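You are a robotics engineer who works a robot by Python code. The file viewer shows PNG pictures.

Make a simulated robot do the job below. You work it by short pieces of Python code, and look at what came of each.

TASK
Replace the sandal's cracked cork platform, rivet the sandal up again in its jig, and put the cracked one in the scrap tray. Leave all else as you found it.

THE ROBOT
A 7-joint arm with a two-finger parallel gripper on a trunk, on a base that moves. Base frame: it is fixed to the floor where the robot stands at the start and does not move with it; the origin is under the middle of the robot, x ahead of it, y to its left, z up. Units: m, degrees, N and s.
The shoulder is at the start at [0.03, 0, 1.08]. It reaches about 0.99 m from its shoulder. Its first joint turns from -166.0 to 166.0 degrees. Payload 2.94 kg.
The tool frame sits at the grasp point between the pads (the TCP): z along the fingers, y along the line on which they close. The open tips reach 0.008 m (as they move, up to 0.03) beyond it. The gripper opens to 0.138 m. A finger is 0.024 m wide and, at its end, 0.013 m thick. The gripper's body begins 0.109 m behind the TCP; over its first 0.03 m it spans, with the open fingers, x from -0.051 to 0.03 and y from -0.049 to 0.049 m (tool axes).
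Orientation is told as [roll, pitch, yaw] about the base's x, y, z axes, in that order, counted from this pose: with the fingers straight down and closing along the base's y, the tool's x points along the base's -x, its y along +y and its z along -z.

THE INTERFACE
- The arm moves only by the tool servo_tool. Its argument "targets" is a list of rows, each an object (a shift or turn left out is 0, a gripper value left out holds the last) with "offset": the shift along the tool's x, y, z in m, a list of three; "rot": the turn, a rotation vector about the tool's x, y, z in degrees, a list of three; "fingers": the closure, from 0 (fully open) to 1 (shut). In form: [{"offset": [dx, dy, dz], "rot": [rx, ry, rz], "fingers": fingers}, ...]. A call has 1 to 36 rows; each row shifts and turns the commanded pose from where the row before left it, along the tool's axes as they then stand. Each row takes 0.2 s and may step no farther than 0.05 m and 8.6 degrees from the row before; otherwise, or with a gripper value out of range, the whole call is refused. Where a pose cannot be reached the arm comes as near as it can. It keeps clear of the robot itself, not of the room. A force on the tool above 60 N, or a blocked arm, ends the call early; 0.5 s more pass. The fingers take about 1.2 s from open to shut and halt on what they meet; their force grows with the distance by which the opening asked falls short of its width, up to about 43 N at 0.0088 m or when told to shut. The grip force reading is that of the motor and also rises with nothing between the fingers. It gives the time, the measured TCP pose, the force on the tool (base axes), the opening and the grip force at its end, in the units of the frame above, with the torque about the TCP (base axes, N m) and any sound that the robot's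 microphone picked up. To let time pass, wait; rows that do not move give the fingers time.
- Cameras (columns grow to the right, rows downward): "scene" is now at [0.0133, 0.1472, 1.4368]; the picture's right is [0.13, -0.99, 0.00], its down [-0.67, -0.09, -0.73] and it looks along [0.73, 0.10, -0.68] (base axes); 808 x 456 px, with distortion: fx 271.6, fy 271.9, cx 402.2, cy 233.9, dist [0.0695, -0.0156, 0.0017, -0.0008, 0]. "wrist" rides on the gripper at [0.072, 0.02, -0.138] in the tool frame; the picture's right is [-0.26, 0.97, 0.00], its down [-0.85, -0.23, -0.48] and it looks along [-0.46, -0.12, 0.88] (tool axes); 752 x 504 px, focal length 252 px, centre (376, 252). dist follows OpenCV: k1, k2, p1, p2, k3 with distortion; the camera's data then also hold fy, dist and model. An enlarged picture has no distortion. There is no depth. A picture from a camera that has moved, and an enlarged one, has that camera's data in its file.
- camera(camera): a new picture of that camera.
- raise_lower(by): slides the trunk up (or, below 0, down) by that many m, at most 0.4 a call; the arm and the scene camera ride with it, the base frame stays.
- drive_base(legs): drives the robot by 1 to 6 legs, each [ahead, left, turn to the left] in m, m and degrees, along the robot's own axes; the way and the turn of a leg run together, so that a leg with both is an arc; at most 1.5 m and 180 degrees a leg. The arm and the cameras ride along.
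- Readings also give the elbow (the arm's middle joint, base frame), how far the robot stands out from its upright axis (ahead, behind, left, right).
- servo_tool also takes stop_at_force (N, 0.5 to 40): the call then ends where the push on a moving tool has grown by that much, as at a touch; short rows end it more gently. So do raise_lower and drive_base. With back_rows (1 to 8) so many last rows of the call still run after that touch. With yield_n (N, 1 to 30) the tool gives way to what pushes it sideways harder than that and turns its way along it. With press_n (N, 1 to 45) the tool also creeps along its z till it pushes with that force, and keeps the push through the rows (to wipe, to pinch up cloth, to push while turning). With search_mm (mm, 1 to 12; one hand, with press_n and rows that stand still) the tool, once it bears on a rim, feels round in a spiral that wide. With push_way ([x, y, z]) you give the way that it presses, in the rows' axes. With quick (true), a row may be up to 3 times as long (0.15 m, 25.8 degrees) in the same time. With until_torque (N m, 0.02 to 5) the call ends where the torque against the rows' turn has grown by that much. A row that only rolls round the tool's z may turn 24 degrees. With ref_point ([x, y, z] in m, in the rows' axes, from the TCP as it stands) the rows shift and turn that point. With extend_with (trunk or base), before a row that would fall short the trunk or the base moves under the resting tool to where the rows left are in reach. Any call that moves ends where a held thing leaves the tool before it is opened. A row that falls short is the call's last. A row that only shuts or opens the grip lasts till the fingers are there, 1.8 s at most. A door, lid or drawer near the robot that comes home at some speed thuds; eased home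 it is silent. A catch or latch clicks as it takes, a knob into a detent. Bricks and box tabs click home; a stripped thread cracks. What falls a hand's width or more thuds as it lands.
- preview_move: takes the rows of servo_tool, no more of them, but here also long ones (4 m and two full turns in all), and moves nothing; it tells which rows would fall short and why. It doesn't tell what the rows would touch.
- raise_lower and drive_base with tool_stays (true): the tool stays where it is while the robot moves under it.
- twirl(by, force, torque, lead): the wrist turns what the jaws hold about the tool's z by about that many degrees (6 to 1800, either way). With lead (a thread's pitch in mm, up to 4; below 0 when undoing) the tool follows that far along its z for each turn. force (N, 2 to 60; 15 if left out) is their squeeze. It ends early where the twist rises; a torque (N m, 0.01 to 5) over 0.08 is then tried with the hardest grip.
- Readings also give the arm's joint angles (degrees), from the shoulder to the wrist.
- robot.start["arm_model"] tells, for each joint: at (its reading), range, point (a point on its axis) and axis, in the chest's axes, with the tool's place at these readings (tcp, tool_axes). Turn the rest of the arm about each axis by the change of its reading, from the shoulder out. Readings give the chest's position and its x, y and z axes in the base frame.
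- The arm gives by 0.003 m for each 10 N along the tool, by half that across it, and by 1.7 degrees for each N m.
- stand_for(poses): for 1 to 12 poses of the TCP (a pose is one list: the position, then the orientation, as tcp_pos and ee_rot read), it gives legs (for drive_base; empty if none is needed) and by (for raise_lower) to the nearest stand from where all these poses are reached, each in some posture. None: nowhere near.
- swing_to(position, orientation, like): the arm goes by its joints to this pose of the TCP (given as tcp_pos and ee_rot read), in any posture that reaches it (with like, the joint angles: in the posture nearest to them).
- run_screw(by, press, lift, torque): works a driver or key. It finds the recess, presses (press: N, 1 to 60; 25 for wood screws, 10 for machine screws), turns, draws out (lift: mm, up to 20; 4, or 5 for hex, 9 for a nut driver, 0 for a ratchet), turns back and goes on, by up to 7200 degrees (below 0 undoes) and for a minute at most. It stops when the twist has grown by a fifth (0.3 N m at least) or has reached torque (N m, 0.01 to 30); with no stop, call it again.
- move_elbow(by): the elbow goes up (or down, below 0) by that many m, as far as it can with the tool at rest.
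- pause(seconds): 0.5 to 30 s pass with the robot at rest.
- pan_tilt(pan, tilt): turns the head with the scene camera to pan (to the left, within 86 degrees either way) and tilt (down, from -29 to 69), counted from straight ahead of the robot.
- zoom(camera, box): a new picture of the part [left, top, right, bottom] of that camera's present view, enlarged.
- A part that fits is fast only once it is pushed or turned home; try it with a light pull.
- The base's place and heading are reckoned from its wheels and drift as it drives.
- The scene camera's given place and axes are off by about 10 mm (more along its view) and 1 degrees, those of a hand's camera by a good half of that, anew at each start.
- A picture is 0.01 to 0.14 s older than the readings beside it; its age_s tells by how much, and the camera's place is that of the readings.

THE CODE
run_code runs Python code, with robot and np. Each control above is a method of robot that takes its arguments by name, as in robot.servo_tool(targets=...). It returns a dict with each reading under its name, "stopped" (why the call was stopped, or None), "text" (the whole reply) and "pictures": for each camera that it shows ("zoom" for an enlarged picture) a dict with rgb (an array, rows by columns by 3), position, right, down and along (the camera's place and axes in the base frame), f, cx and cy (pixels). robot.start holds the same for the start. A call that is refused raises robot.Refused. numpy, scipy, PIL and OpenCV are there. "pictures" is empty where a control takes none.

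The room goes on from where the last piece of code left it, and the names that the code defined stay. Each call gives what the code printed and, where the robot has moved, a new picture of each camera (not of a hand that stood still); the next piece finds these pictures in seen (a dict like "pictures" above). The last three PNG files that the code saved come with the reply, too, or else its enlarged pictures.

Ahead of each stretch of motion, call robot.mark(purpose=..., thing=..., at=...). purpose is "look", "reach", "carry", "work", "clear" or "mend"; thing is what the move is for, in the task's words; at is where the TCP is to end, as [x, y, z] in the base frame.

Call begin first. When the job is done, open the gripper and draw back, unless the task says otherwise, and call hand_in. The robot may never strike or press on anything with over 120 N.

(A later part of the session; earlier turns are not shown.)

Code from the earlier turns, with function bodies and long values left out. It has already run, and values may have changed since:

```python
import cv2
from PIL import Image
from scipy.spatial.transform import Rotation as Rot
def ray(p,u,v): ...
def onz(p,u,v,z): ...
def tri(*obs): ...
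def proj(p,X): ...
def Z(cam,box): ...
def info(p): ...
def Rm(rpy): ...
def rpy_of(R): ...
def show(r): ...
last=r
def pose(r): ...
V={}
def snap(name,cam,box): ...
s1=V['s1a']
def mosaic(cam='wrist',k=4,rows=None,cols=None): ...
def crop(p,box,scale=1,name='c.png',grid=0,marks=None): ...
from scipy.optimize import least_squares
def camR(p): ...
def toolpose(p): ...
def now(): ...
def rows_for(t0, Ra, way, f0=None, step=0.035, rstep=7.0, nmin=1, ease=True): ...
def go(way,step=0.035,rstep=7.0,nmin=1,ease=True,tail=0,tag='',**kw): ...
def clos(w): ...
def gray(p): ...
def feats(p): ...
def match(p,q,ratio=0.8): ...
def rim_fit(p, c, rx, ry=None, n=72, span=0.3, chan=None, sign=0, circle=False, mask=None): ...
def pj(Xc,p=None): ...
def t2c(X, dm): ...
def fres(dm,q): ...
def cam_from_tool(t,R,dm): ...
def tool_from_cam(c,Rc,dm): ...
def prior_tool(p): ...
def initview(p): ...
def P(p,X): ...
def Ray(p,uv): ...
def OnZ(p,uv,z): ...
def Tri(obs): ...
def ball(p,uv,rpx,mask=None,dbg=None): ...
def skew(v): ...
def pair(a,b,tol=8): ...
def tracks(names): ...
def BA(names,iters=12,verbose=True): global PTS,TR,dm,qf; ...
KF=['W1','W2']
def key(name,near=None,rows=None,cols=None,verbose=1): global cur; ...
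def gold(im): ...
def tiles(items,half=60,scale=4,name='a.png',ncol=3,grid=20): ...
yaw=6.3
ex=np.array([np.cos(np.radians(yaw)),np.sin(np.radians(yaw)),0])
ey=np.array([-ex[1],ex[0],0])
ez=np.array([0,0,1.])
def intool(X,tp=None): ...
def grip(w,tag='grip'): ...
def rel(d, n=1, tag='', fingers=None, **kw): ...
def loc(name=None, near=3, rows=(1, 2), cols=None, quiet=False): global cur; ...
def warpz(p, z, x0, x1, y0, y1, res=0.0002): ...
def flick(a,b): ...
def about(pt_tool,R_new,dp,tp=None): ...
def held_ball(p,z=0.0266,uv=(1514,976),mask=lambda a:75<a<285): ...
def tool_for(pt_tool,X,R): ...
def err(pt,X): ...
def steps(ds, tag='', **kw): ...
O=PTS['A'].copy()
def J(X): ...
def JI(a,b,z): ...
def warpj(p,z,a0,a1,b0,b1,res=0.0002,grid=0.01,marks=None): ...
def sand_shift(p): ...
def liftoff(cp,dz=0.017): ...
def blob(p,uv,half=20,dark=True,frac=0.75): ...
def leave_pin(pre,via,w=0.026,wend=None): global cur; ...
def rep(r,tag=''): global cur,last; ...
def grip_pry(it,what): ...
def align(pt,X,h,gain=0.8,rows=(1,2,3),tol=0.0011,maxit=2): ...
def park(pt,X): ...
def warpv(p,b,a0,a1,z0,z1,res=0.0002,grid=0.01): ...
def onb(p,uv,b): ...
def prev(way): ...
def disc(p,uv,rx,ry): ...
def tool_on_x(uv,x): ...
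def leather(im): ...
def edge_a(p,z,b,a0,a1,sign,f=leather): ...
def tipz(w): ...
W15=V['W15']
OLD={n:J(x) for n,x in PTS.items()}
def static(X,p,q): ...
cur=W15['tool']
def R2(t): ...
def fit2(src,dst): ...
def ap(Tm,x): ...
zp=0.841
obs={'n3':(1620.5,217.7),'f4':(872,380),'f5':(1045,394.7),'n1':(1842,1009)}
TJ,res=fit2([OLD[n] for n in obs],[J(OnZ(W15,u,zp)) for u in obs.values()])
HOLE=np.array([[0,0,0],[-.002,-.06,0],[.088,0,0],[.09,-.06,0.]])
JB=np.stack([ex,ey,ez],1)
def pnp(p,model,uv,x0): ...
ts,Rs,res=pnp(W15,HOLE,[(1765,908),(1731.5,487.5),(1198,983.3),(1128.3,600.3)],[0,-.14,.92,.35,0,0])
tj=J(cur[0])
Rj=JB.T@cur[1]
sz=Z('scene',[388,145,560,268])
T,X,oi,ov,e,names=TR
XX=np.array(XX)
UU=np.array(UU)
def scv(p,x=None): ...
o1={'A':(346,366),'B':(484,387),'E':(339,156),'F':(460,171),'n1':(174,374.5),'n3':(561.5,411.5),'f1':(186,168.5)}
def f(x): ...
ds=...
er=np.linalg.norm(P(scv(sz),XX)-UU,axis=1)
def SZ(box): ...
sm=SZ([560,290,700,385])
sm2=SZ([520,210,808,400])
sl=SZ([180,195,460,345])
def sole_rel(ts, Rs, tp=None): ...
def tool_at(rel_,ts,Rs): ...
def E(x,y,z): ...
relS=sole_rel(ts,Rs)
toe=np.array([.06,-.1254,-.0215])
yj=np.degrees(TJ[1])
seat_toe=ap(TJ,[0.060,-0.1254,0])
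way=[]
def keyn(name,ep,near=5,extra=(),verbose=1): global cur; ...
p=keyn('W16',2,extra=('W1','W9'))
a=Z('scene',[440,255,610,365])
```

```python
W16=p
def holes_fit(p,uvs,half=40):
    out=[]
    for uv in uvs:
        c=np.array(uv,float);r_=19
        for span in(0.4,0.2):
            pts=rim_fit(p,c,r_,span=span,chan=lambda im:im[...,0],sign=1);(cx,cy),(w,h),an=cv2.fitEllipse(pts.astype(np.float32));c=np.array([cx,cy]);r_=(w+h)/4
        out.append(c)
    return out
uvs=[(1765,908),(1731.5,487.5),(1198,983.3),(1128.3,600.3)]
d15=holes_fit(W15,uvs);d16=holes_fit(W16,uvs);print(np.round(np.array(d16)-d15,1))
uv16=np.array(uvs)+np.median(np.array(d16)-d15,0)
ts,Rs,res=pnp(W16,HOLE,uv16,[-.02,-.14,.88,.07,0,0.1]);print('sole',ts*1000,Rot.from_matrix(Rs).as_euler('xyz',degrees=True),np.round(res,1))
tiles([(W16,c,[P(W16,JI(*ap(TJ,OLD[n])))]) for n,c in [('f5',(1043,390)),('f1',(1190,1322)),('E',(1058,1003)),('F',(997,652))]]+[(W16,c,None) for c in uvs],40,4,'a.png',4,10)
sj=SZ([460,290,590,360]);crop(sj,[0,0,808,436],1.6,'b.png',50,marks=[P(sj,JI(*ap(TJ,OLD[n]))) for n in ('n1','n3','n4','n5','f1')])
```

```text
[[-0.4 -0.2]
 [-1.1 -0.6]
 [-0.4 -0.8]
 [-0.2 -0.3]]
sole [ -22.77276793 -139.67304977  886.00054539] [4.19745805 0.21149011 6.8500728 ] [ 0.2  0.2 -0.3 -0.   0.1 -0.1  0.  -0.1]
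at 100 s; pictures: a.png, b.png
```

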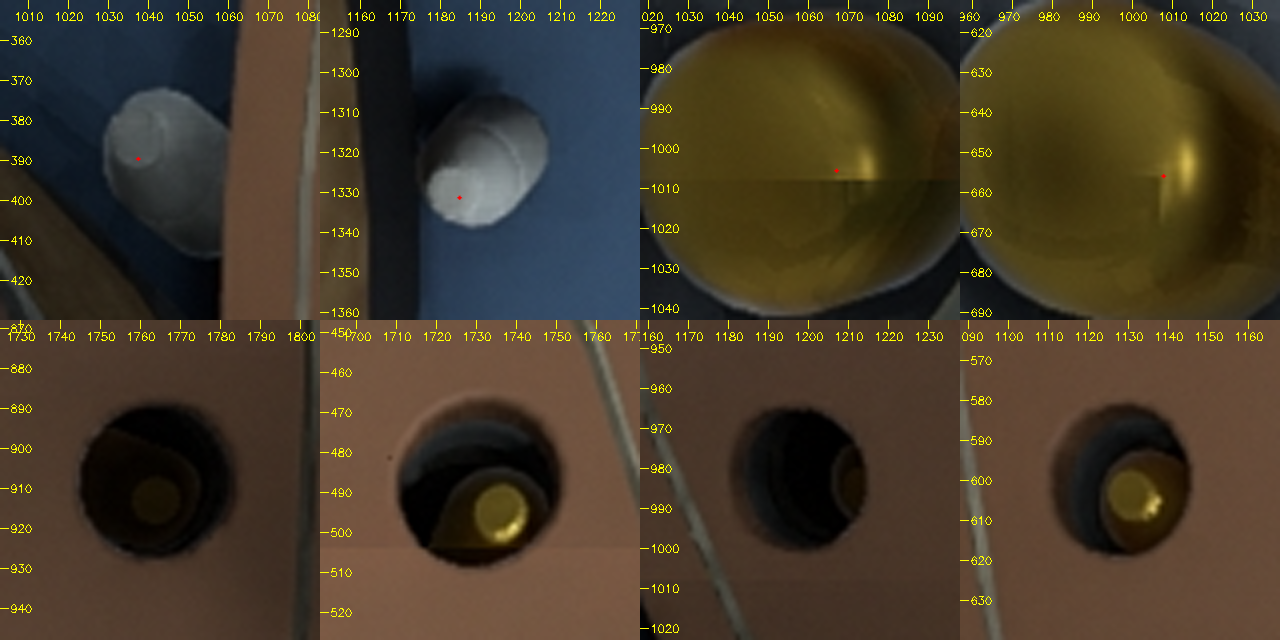

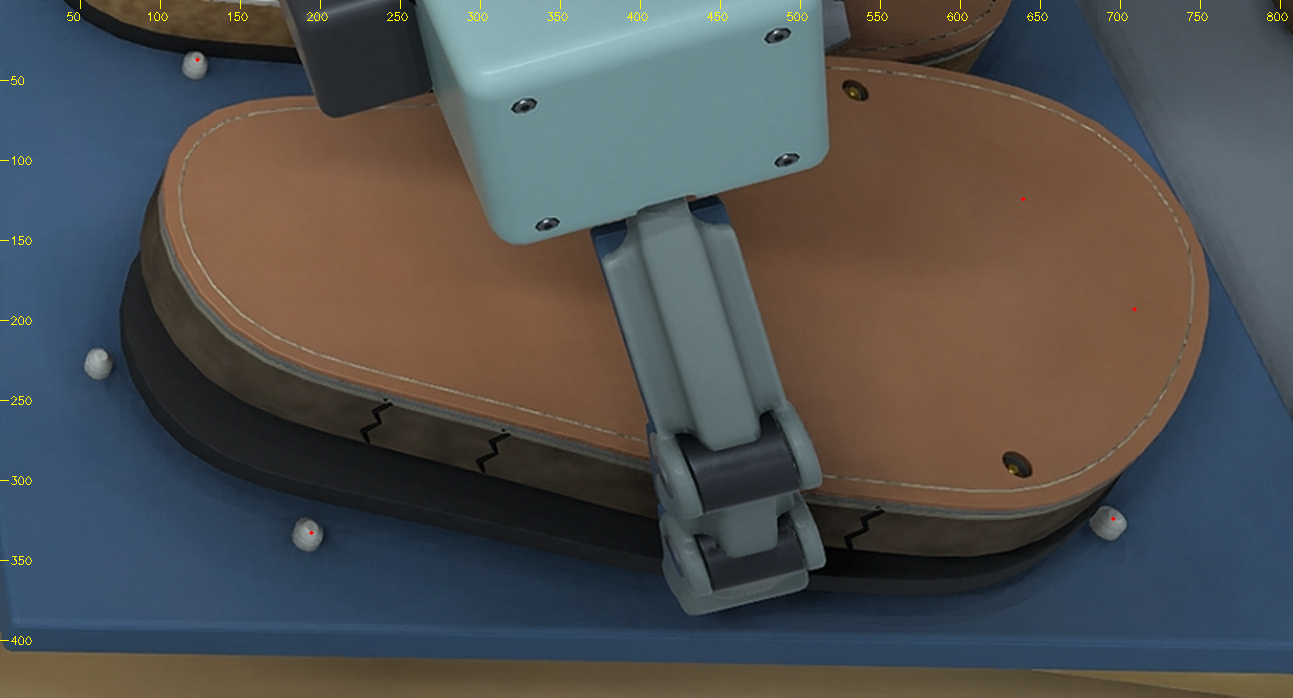

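```python
relS=sole_rel(ts,Rs)
way=[(*tool_at(relS,np.array([-0.0242,-0.1392,0.8815]),E(2.6,0,yj)),None),(*tool_at(relS,np.array([-0.0242,-0.1386,0.8765]),E(0,0,yj)),None)]
r=go(way,step=0.003,rstep=1.2,stop_at_force=6,tail=2,ease=False)
p=keyn('W17',2,near=3)
d17=holes_fit(p,uvs);print(np.round(np.array(d17)-d15,1))
ts,Rs,res=pnp(p,HOLE,np.array(uvs)+np.median(np.array(d17)-d15,0),[-.02,-.14,.88,.0,0,0.1]);print('sole',ts*1000,Rot.from_matrix(Rs).as_euler('xyz',degrees=True))
tiles([(p,c,None) for c in uvs],40,4,'a.png',4,10)
sj=SZ([460,290,590,360]);crop(sj,[0,0,808,436],1.6,'b.png',50)
```

```text
t 101.8 pos [ 0.6204 -0.0685  0.8726] rpy [ -0.81  25.88 108.98] F [0.1, 0.0, -1.2] M [0.03, 0.02, 0.04] w 0.108 g 42.8 q [-1.6, 17.7, 8.9, 135.5, -52.4, 37.1, -47.5] stop  ['mean force: [-0.22, 0.06, -1.24]', 'stops so far: 1, the hardest at 68 N']
W17 tool [ 0.6195 -0.0661  0.8722] [ -0.81  25.83 108.95] -prior mm [-1.33  0.54 -0.31] inl 541 / 559 med 0.08
dm [ 3.32  2.47 -0.66] [ 0.345 -0.836  0.038] sd [0.18 0.1  0.39 0.45 0.57 0.51]
[[-0.4 -0.3]
 [-1.2 -0.8]
 [-0.5 -0.8]
 [-0.1 -0.5]]
sole [ -25.17248461 -138.46355352  877.13629134] [-0.01610703 -0.27344583  6.80228796]
at 102 s; pictures: scene, wrist, a.png, b.png
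```

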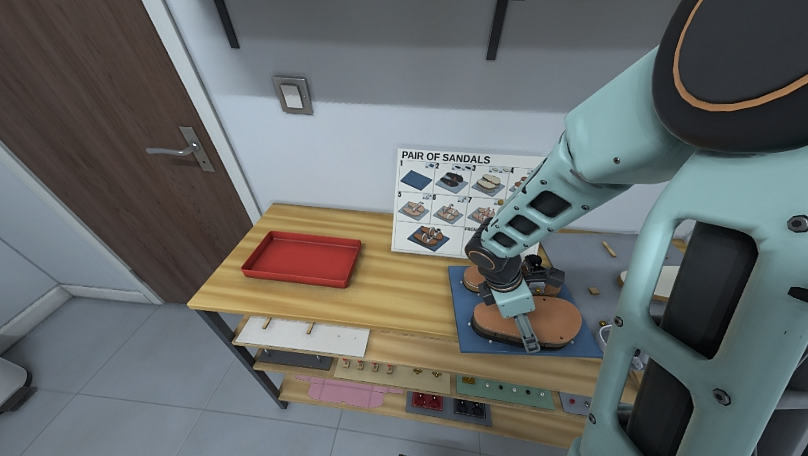

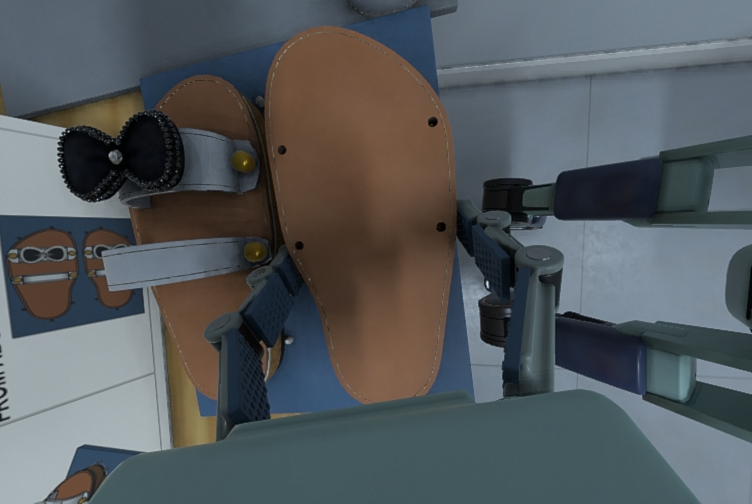

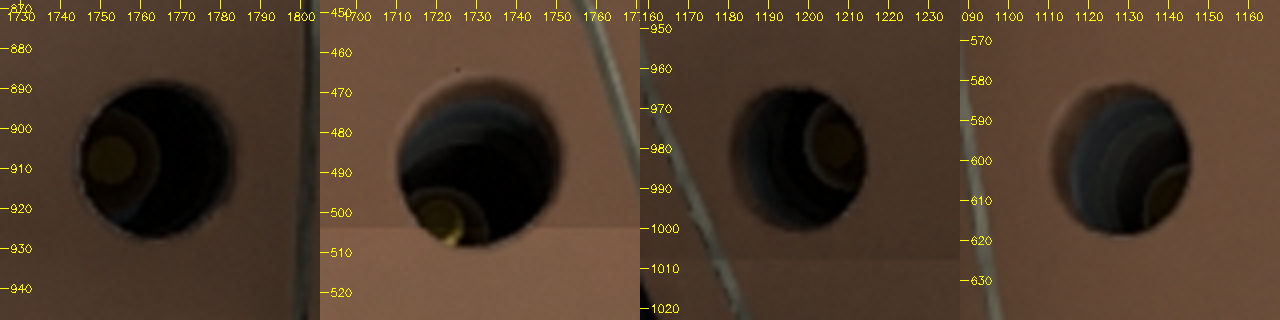

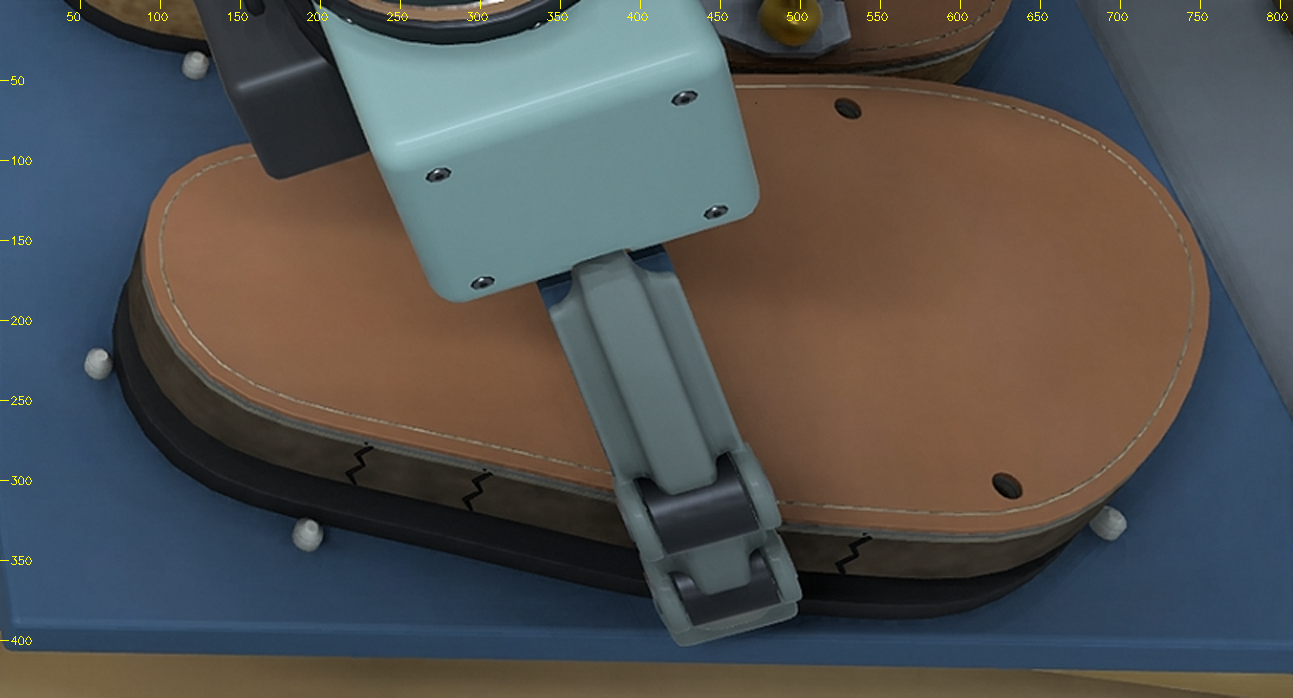

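```python
robot.mark(purpose='carry',thing='cracked cork platform with the insole, off the posts',at=(cur[0]+[0,0,0.028]).tolist())
def meanF(r): return np.array([float(x) for x in r['text'].split('mean force: [')[1].split(']')[0].split(',')])
r=steps([0.0007*ex+[0,0,0.003]]+[[0,0,0.005]]*5+[[0,0,0],[0,0,0]],tag='lift',stop_at_force=3)
p=keyn('W18',2,near=3)
d18=holes_fit(p,uvs);print(np.round(np.array(d18)-d15,1))
ts,Rs,res=pnp(p,HOLE,np.array(uvs)+np.median(np.array(d18)-d15,0),[-.02,-.14,.9,.0,0,0.1]);print('sole',ts*1000,Rot.from_matrix(Rs).as_euler('xyz',degrees=True))
sj=SZ([460,280,600,360]);crop(sj,[0,0,808,456],1.6,'b.png',50)
```

```text
lift t 103.5 pos [ 0.6195 -0.0677  0.9006] rpy [ -0.83  25.89 108.87] F [-0.4, 1.0, -1.8] M [0.04, 0.02, -0.02] w 0.108 g 43.1 q [-0.1, 13.3, 10.4, 134.7, -47.0, 40.3, -54.0] stop  ['mean force: [-0.37, -0.56, -0.62]', 'stops so far: 1, the hardest at 68 N']
W18 tool [ 0.6198 -0.0663  0.9004] [ -0.79  25.82 108.92] -prior mm [-0.77  0.37 -0.24] inl 632 / 720 med 0.12
dm [ 3.3   2.48 -0.65] [ 0.348 -0.841  0.04 ] sd [0.18 0.09 0.39 0.43 0.54 0.5 ]
[[-0.4 -0.4]
 [-1.2 -0.8]
 [-0.4 -0.9]
 [-0.2 -0.5]]
sole [ -24.93264794 -138.69079113  905.34939055] [-0.00734722 -0.26162911  6.76053804]
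at 104 s; pictures: scene, wrist, b.png
```

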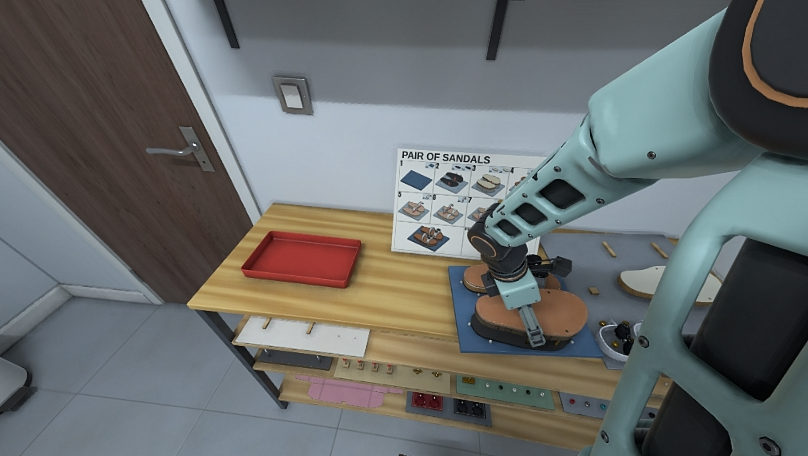

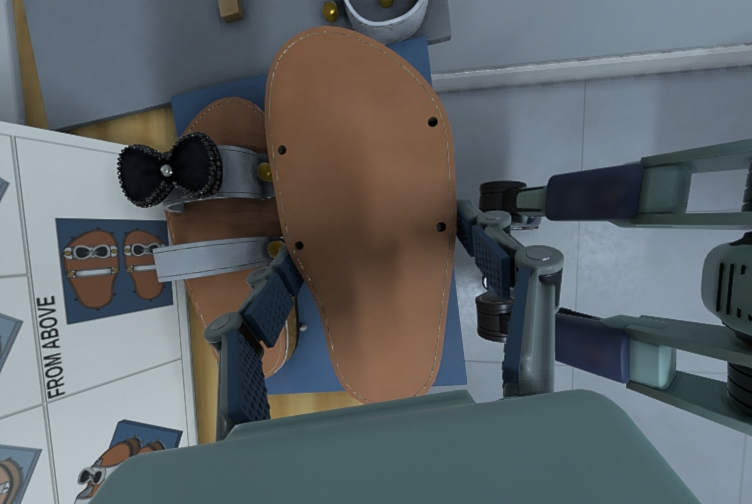

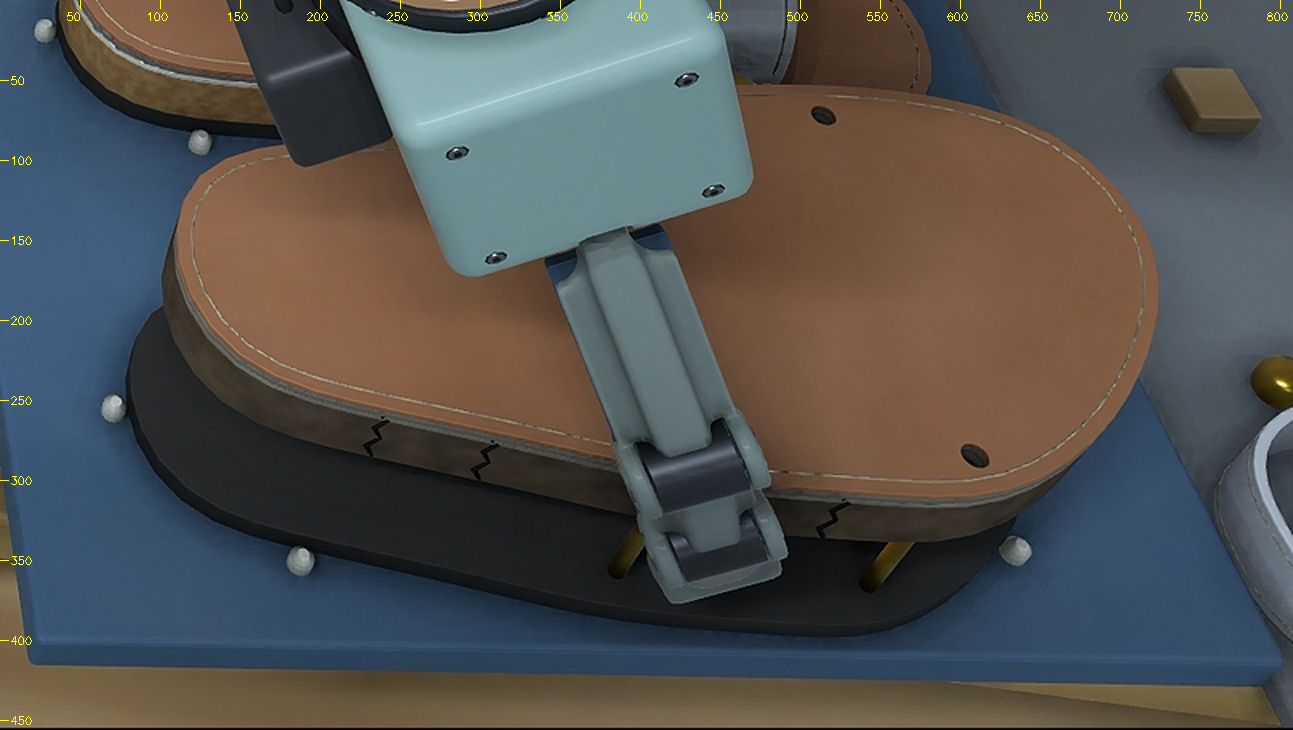

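```python
sm2=SZ([560,230,760,343]);
g0={'SA':(0.150,-0.530),'SB':(0.156,-0.590),'SC':(0.238,-0.520),'SD':(0.246,-0.580)}
obs={}
for n,ab in g0.items():
    uv=P(sm2,JI(*ab,0.853));c=blob(sm2,uv,half=22,frac=0.75);print(n,uv,c)
    if c is not None: obs[n]=J(OnZ(sm2,c,0.853))
TM,res=fit2([OLD[n] for n in obs],list(obs.values()));print('mat',TM[0]*1000,np.degrees(TM[1]),res*1000)
print({n:np.round(ap(TM,OLD[n])*1000,1) for n in ('P1','P2','P3','P4')})
bars=np.array([[.0355,-.4165,.835],[.095,-.416,.835],[.0375,-.5555,.835],[.0965,-.555,.835]]);print(np.round(ap(TM,bars)*1000))
crop(sm2,[0,0,808,456],1.6,'b.png',50,marks=[P(sm2,JI(*ap(TM,OLD[n]))) for n in ('P1','P2','P3','P4','SA','SB','SC','SD')]+[P(sm2,JI(*x)) for x in ap(TM,bars)])
```

```text
SA [506.12408005 264.91450786] None
SB [607.02860268 268.17389244] [594.96511628 267.70930233]
SC [412.82040033 153.81234128] [401.06818182 153.61363636]
SD [503.07911333 154.3136928 ] None
mat [-59.27041863 -66.15372721] 6.387698515618043 [0.01204647 0.01204647]
{'P1': array([   9.2, -332.7,  827.8]), 'P2': array([  15.4, -382.3,  827.8]), 'P3': array([  58.8, -326.6,  827.7]), 'P4': array([  65. , -376.1,  827.9])}
[[  22. -476.  835.]
 [  81. -469.  835.]
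 [  40. -614.  835.]
 [  98. -607.  835.]]
at 104 s; pictures: b.png
```

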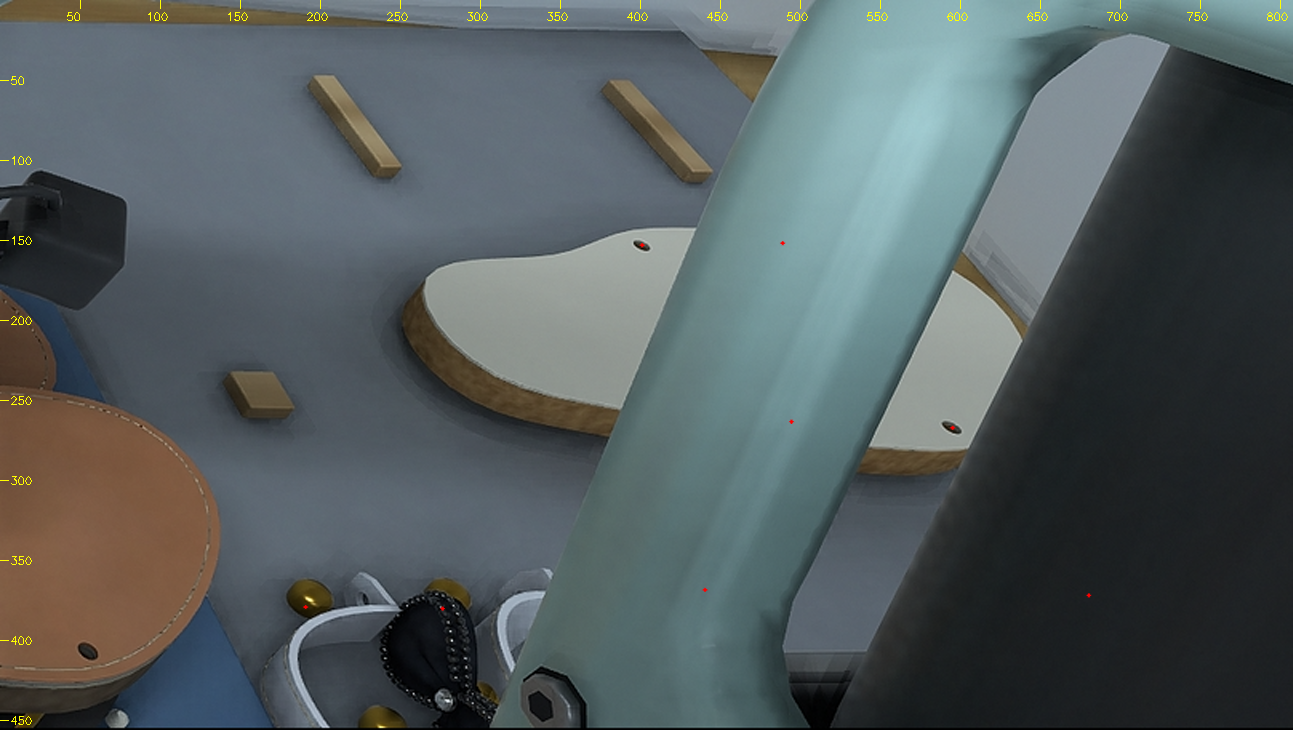

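```python
relS=sole_rel(ts,Rs);ym=np.degrees(TM[1])+0.8
so=ap(TM,[0.019,-0.478,0]);Rk=E(0,0,ym)
way=[(*tool_at(relS,np.array([-0.03,-0.16,0.925]),Rk),None),(*tool_at(relS,np.array([-0.015,-0.35,0.93]),Rk),None),(*tool_at(relS,np.array([so[0],so[1]+0.012,0.915]),Rk),None),(*tool_at(relS,np.array([so[0],so[1],0.892]),Rk),None),(*tool_at(relS,np.array([so[0],so[1],0.872]),Rk),None)]
prev(way)
robot.mark(purpose='carry',thing='cracked cork platform with the insole, to the bars on the mat',at=way[-1][0].tolist())
r=go(way,step=0.025,tail=1)
p=keyn('W19',2,near=3,extra=('W18',))
d19=holes_fit(p,uvs);print(np.round(np.array(d19)-d15,1))
ts,Rs,res=pnp(p,HOLE,np.array(uvs)+np.median(np.array(d19)-d15,0),[so[0],so[1],.87,.0,0,0.1]);print('sole',ts*1000,Rot.from_matrix(Rs).as_euler('xyz',degrees=True),so)
sj=SZ([570,250,790,374]);crop(sj,[0,0,808,456],1.6,'b.png',50)
```

```text
every row is in reach
 t 108.0 pos [ 0.7016 -0.4613  0.8697] rpy [ -0.17  26.19 109.76] F [0.3, -0.8, -1.5] M [0.02, 0.01, -0.02] w 0.108 g 43.1 q [43.1, 36.2, 0.0, 101.7, -36.4, 23.8, -115.5] stop  ['stops so far: 1, the hardest at 68 N']
W19 tool [ 0.7015 -0.4602  0.8701] [ -0.11  26.15 109.83] -prior mm [-0.67 -0.02 -0.06] inl 3 / 3 med 0.27
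dm [ 3.29  2.45 -0.61] [ 0.345 -0.845  0.03 ] sd [0.18 0.09 0.39 0.43 0.54 0.49]
[[-1.6  0.1]
 [-1.2 -0.7]
 [-0.7 -0.7]
 [-0.1 -0.5]]
sole [  13.37460648 -539.4994412   875.48664085] [-0.38693658  0.31926677  7.38339674] [ 0.01279179 -0.53907237  0.        ]
at 108 s; pictures: scene, wrist, b.png
```

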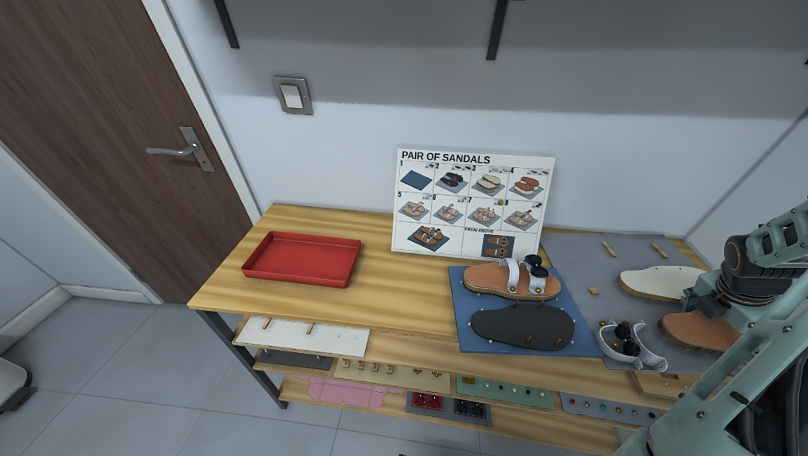

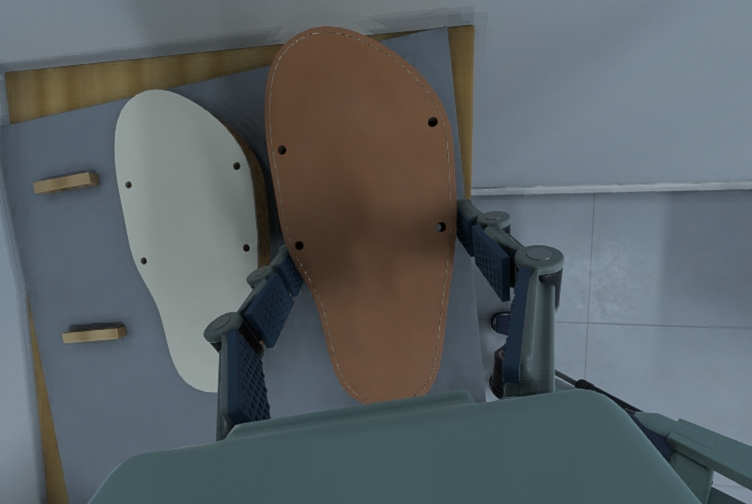

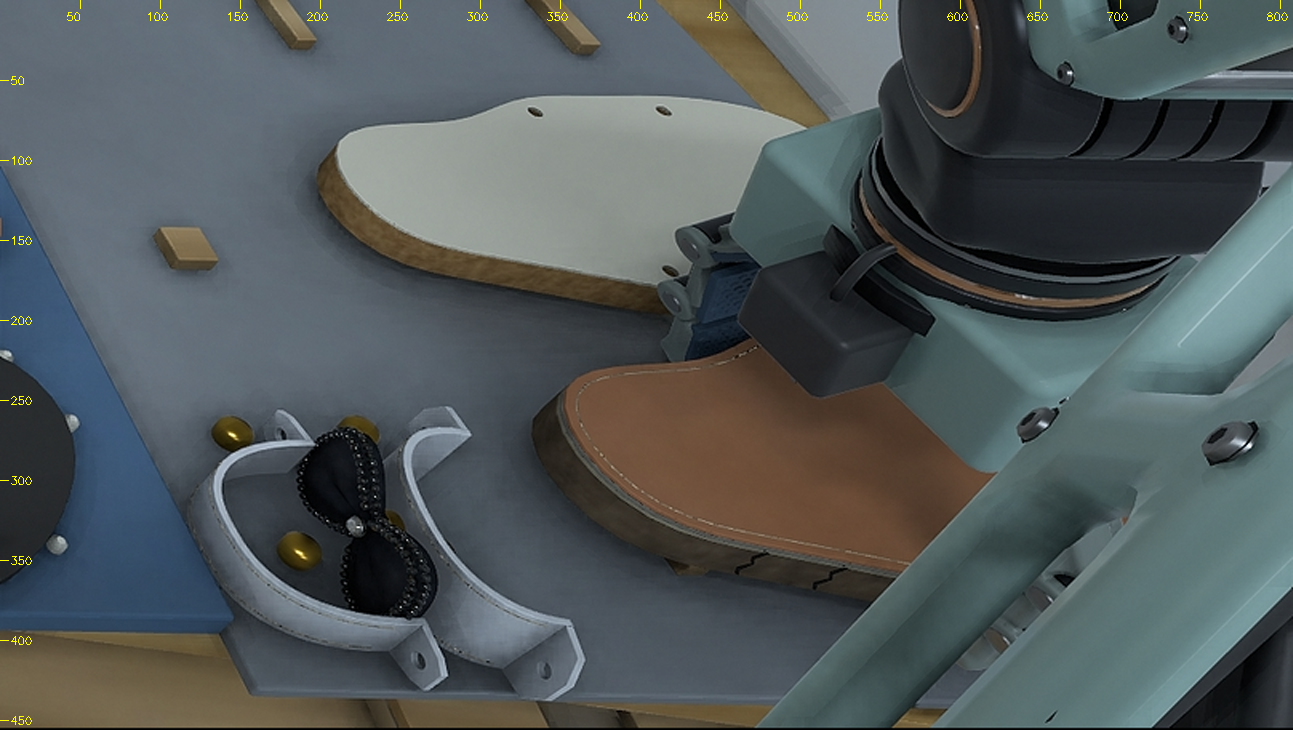

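```python
r=steps([[0,0,-0.005]]*3+[[0,0,-0.002]]*3,stop_at_force=3,tag='down')
p=keyn('W20',2,near=2)
ts,Rs,res=pnp(p,HOLE,np.array(uvs)+np.median(np.array(holes_fit(p,uvs))-d15,0),[so[0],so[1],.86,.0,0,0.1]);print('sole',ts*1000,Rot.from_matrix(Rs).as_euler('xyz',degrees=True))
sj=SZ([620,290,760,369]);crop(sj,[0,0,808,456],1.6,'b.png',50)
sj=SZ([440,255,620,365]);Image.fromarray(warpj(sj,0.8355,-0.08,0.24,-0.33,0.05,res=0.0004,grid=0.02)).save('c.png')
```

```text
down t 109.7 pos [ 0.7021 -0.4621  0.8525] rpy [ -0.17  26.16 109.75] F [-0.2, 0.4, 1.1] M [-0.01, 0.09, -0.01] w 0.108 g 42.9 q [42.1, 38.2, -1.4, 101.6, -37.4, 22.0, -113.8] stop stopped in row 6: the force on the tool changed by as much a ['stops so far: 1, the hardest at 68 N']
W20 tool [ 0.7022 -0.461   0.8524] [-1.0000e-01  2.6110e+01  1.0979e+02] -prior mm [-0.19 -0.08  0.03] inl 34 / 35 med 0.16
dm [ 3.29  2.45 -0.61] [ 0.345 -0.845  0.029] sd [0.18 0.09 0.39 0.43 0.54 0.48]
sole [  13.8926885  -540.32271718  857.8134834 ] [-0.35427269  0.33024495  7.3425742 ]
at 110 s; pictures: scene, wrist, b.png, c.png
```

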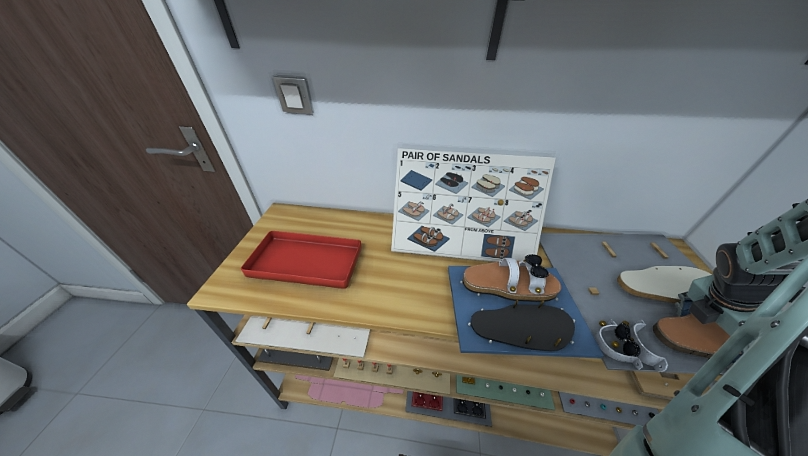

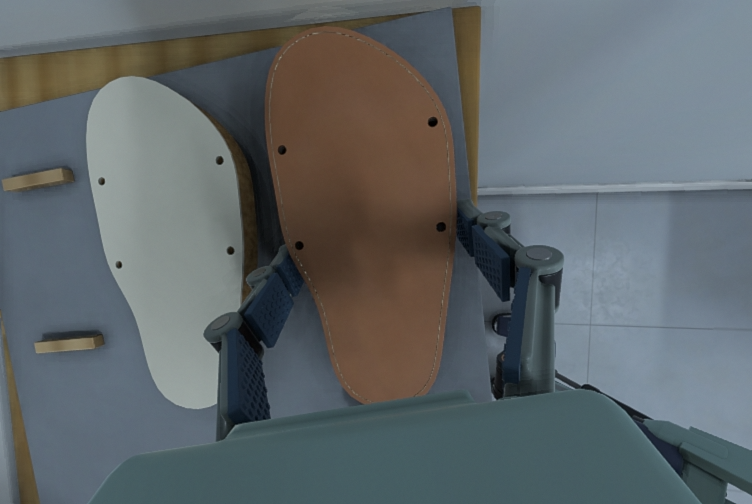

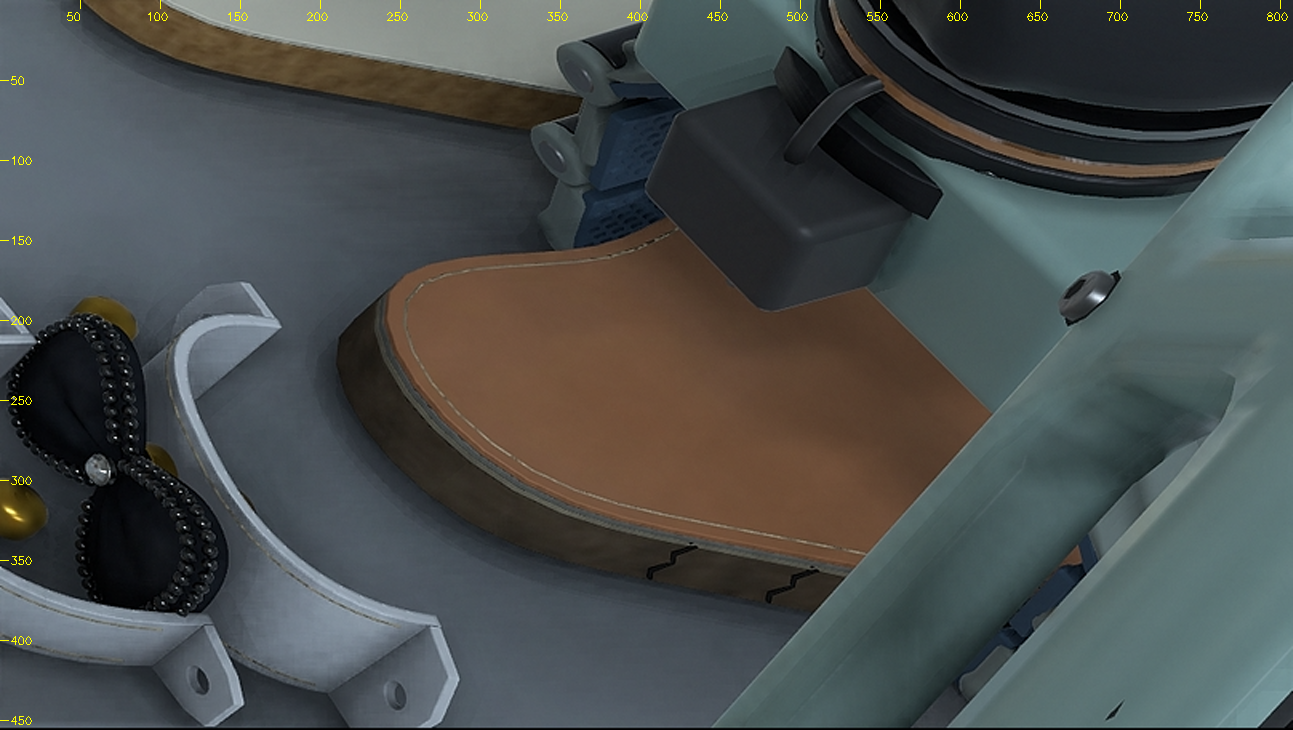

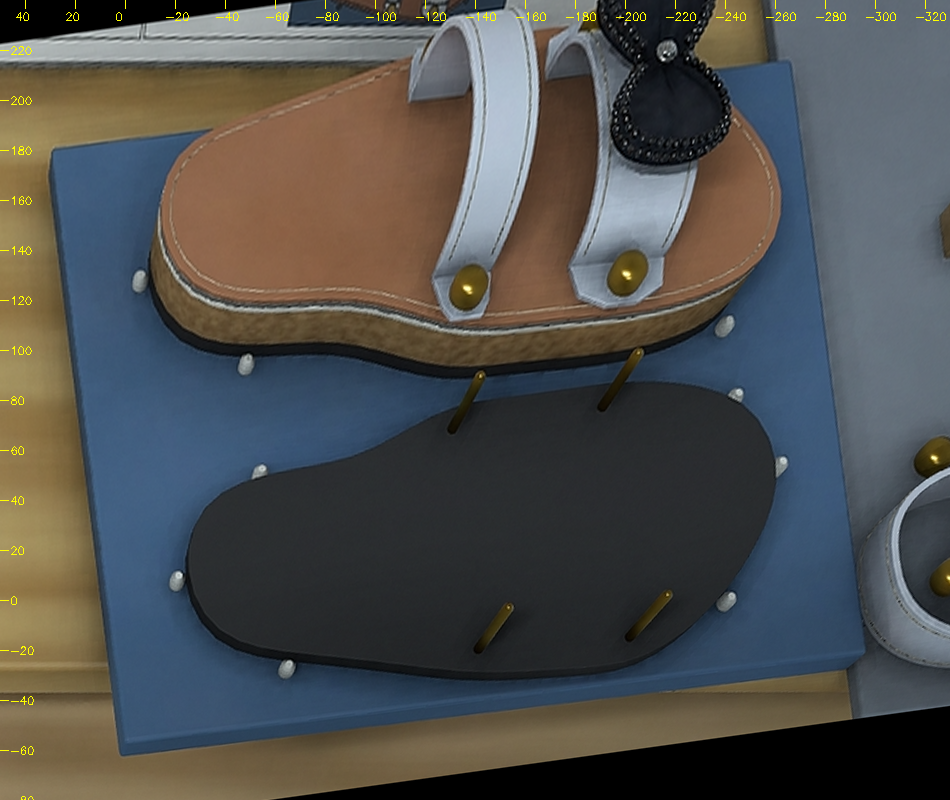

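```python
robot.mark(purpose='clear',thing='cracked cork platform parked on the bars',at=(cur[0]+[0,0,0.05]).tolist())
t0=cur;r=robot.servo_tool(targets=[{'fingers':clos(0.119)}]);rep(r,'open');cur=t0
Rj_=Rm([0,0,yaw+90+yj]);gl=np.array([0.0419,0.042,0.8626]);pre=JI(*ap(TJ,gl))+[0,0,0.022]
robot.mark(purpose='mend',thing='displaced jig, by the outsole in its pins',at=pre.tolist())
Rmid=t0[1]@Rot.from_rotvec(0.6*Rot.from_matrix(t0[1].T@Rj_).as_rotvec()).as_matrix()
r=go([(t0[0]+[0,0.005,0.045],t0[1],None),(JI(0.04,-0.42,0.95),Rmid,clos(0.102)),(JI(0.02,-0.2,0.965),Rj_,clos(0.102)),(pre+[0,-0.01,0.055],Rj_,None),(pre+[0,0,0.025],Rj_,None),(pre,Rj_,None)],step=0.03,tail=1)
p=keyn('W21',2,near=4,extra=('W13','W16','W1'))
print(J(cur[0])*1000)
Image.fromarray(warpj(p,0.8415,-0.08,0.2,-0.3,0.05,res=0.0003,grid=0.02,marks=[ap(TJ,OLD[n]) for n in ('n1','n3','n4','n5','f1','f4','f5')])).save('a.png')
sj=SZ([580,270,780,383]);crop(sj,[0,0,808,456],1.6,'b.png',50)
```

```text
open t 110.7 pos [ 0.7032 -0.4605  0.8532] rpy [ -0.11  26.18 109.7 ] F [0.2, -0.4, 1.1] M [0.0, 0.03, 0.03] w 0.1185 g 0.4 q [42.0, 38.3, -1.3, 101.5, -37.4, 22.1, -113.8] stop  ['mean force: [-0.33, -0.02, 0.18]', 'stops so far: 1, the hardest at 68 N']
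 t 115.1 pos [ 0.6145 -0.0335  0.885 ] rpy [-2.8000e-01 -3.0000e-02  1.0309e+02] F [0.1, 1.0, 0.3] M [-0.02, 0.03, -0.01] w 0.1016 g 0.2 q [27.4, 15.8, 25.7, 130.1, -11.6, 36.0, -90.1] stop  ['stops so far: 1, the hardest at 68 N']
W21 tool [ 0.614  -0.033   0.8831] [-1.1000e-01 -7.0000e-02  1.0317e+02] -prior mm [-1.06 -0.58 -0.36] inl 532 / 567 med 0.16
dm [ 3.23  2.49 -0.6 ] [ 0.352 -0.833  0.04 ] sd [0.17 0.09 0.38 0.41 0.51 0.48]
[ 12.87164379 -90.13837131 883.14824956]
at 115 s; pictures: scene, wrist, a.png, b.png
```

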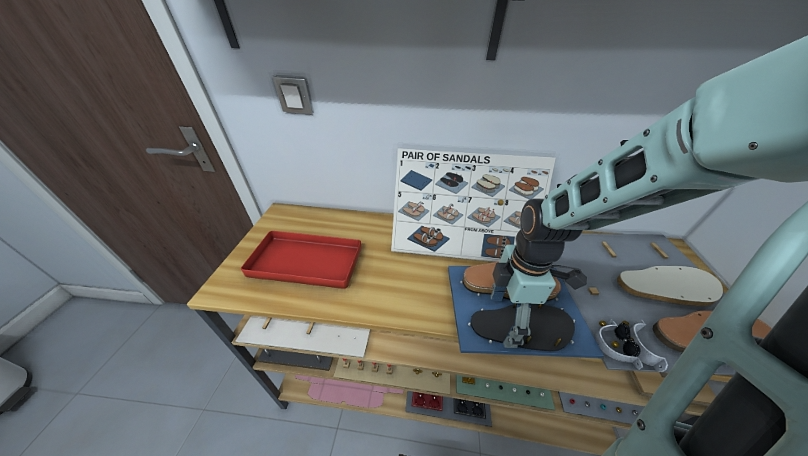

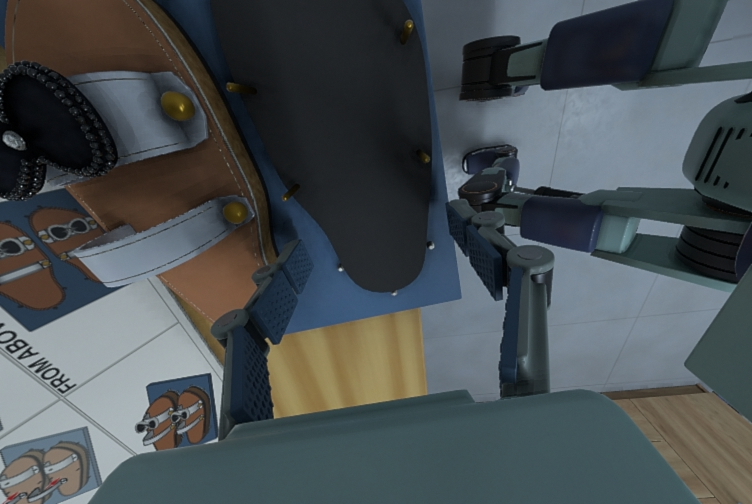

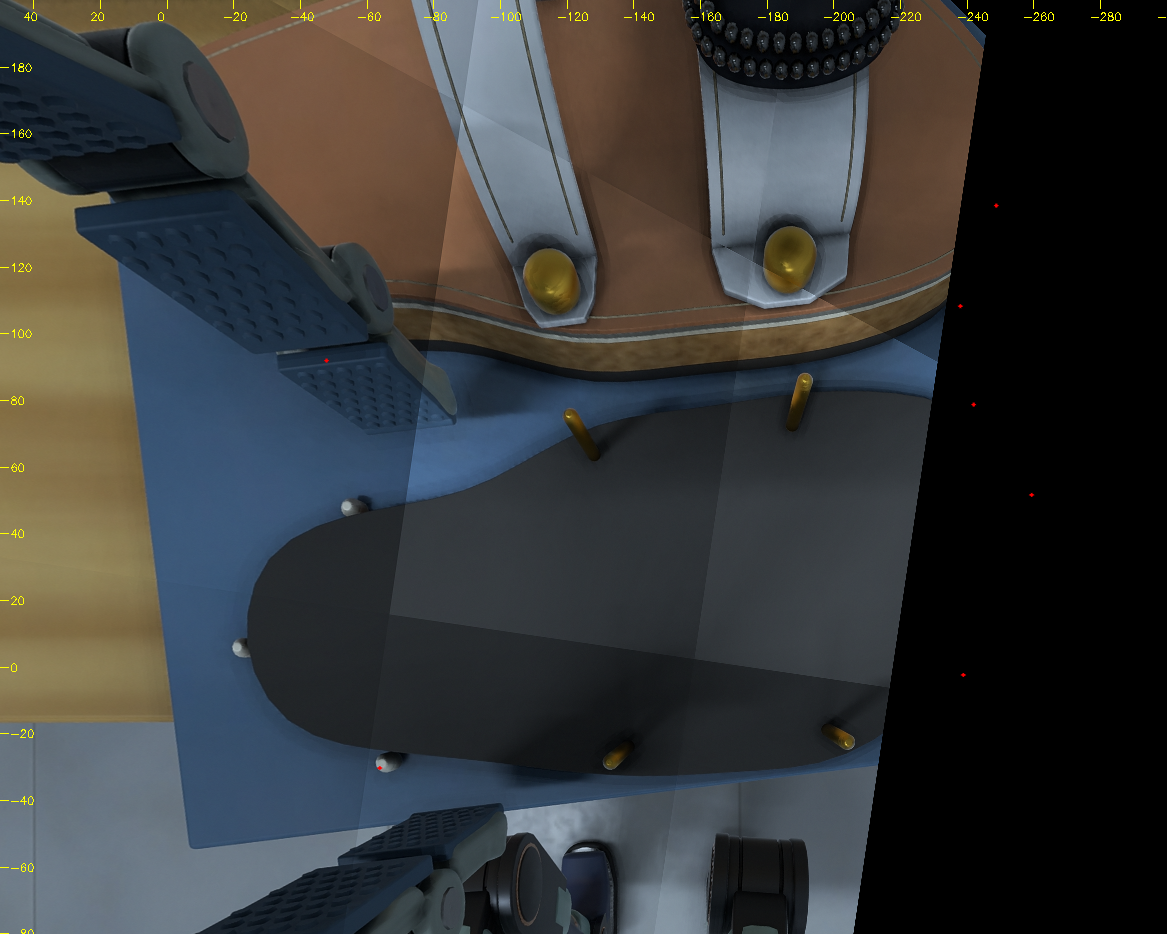

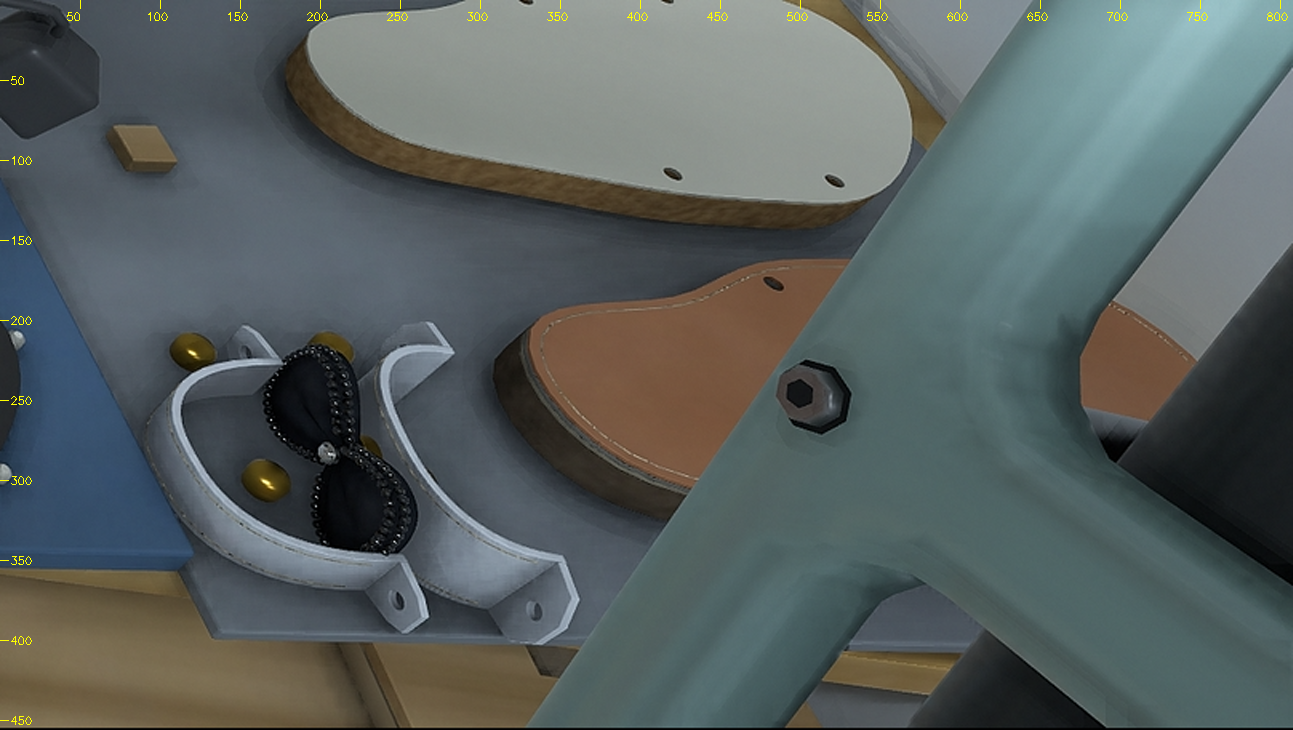

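```python
import inspect
print(cur, last.keys())
print(TJ, TM, gl)
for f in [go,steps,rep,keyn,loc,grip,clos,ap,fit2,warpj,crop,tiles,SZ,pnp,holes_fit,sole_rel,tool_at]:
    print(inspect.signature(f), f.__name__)
r=robot.camera(camera='scene'); 
from PIL import Image
Image.fromarray(r['pictures']['scene']['rgb']).save('scene.png')
r=robot.camera(camera='wrist'); Image.fromarray(r['pictures']['wrist']['rgb']).save('wrist.png')
```

```text
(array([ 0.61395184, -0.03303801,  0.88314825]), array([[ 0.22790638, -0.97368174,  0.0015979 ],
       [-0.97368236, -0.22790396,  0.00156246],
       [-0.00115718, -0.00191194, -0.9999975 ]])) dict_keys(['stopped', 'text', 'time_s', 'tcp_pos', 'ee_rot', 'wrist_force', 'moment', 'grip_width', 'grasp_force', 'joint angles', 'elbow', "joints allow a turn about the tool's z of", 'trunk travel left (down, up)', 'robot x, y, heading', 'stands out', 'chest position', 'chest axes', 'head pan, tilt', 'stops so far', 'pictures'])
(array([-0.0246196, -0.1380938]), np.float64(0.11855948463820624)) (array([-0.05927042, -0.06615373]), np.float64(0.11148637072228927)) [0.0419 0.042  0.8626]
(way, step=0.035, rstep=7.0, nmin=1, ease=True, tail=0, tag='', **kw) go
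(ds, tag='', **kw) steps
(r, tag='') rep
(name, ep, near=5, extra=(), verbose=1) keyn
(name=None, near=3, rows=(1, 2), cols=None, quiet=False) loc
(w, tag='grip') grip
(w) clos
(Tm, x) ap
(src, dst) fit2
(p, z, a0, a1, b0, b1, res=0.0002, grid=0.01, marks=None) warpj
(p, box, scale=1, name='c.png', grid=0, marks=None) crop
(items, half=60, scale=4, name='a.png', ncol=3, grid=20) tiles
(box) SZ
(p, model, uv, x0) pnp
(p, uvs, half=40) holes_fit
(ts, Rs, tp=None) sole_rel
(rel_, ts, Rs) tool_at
at 115 s; pictures: scene.png, wrist.png
```

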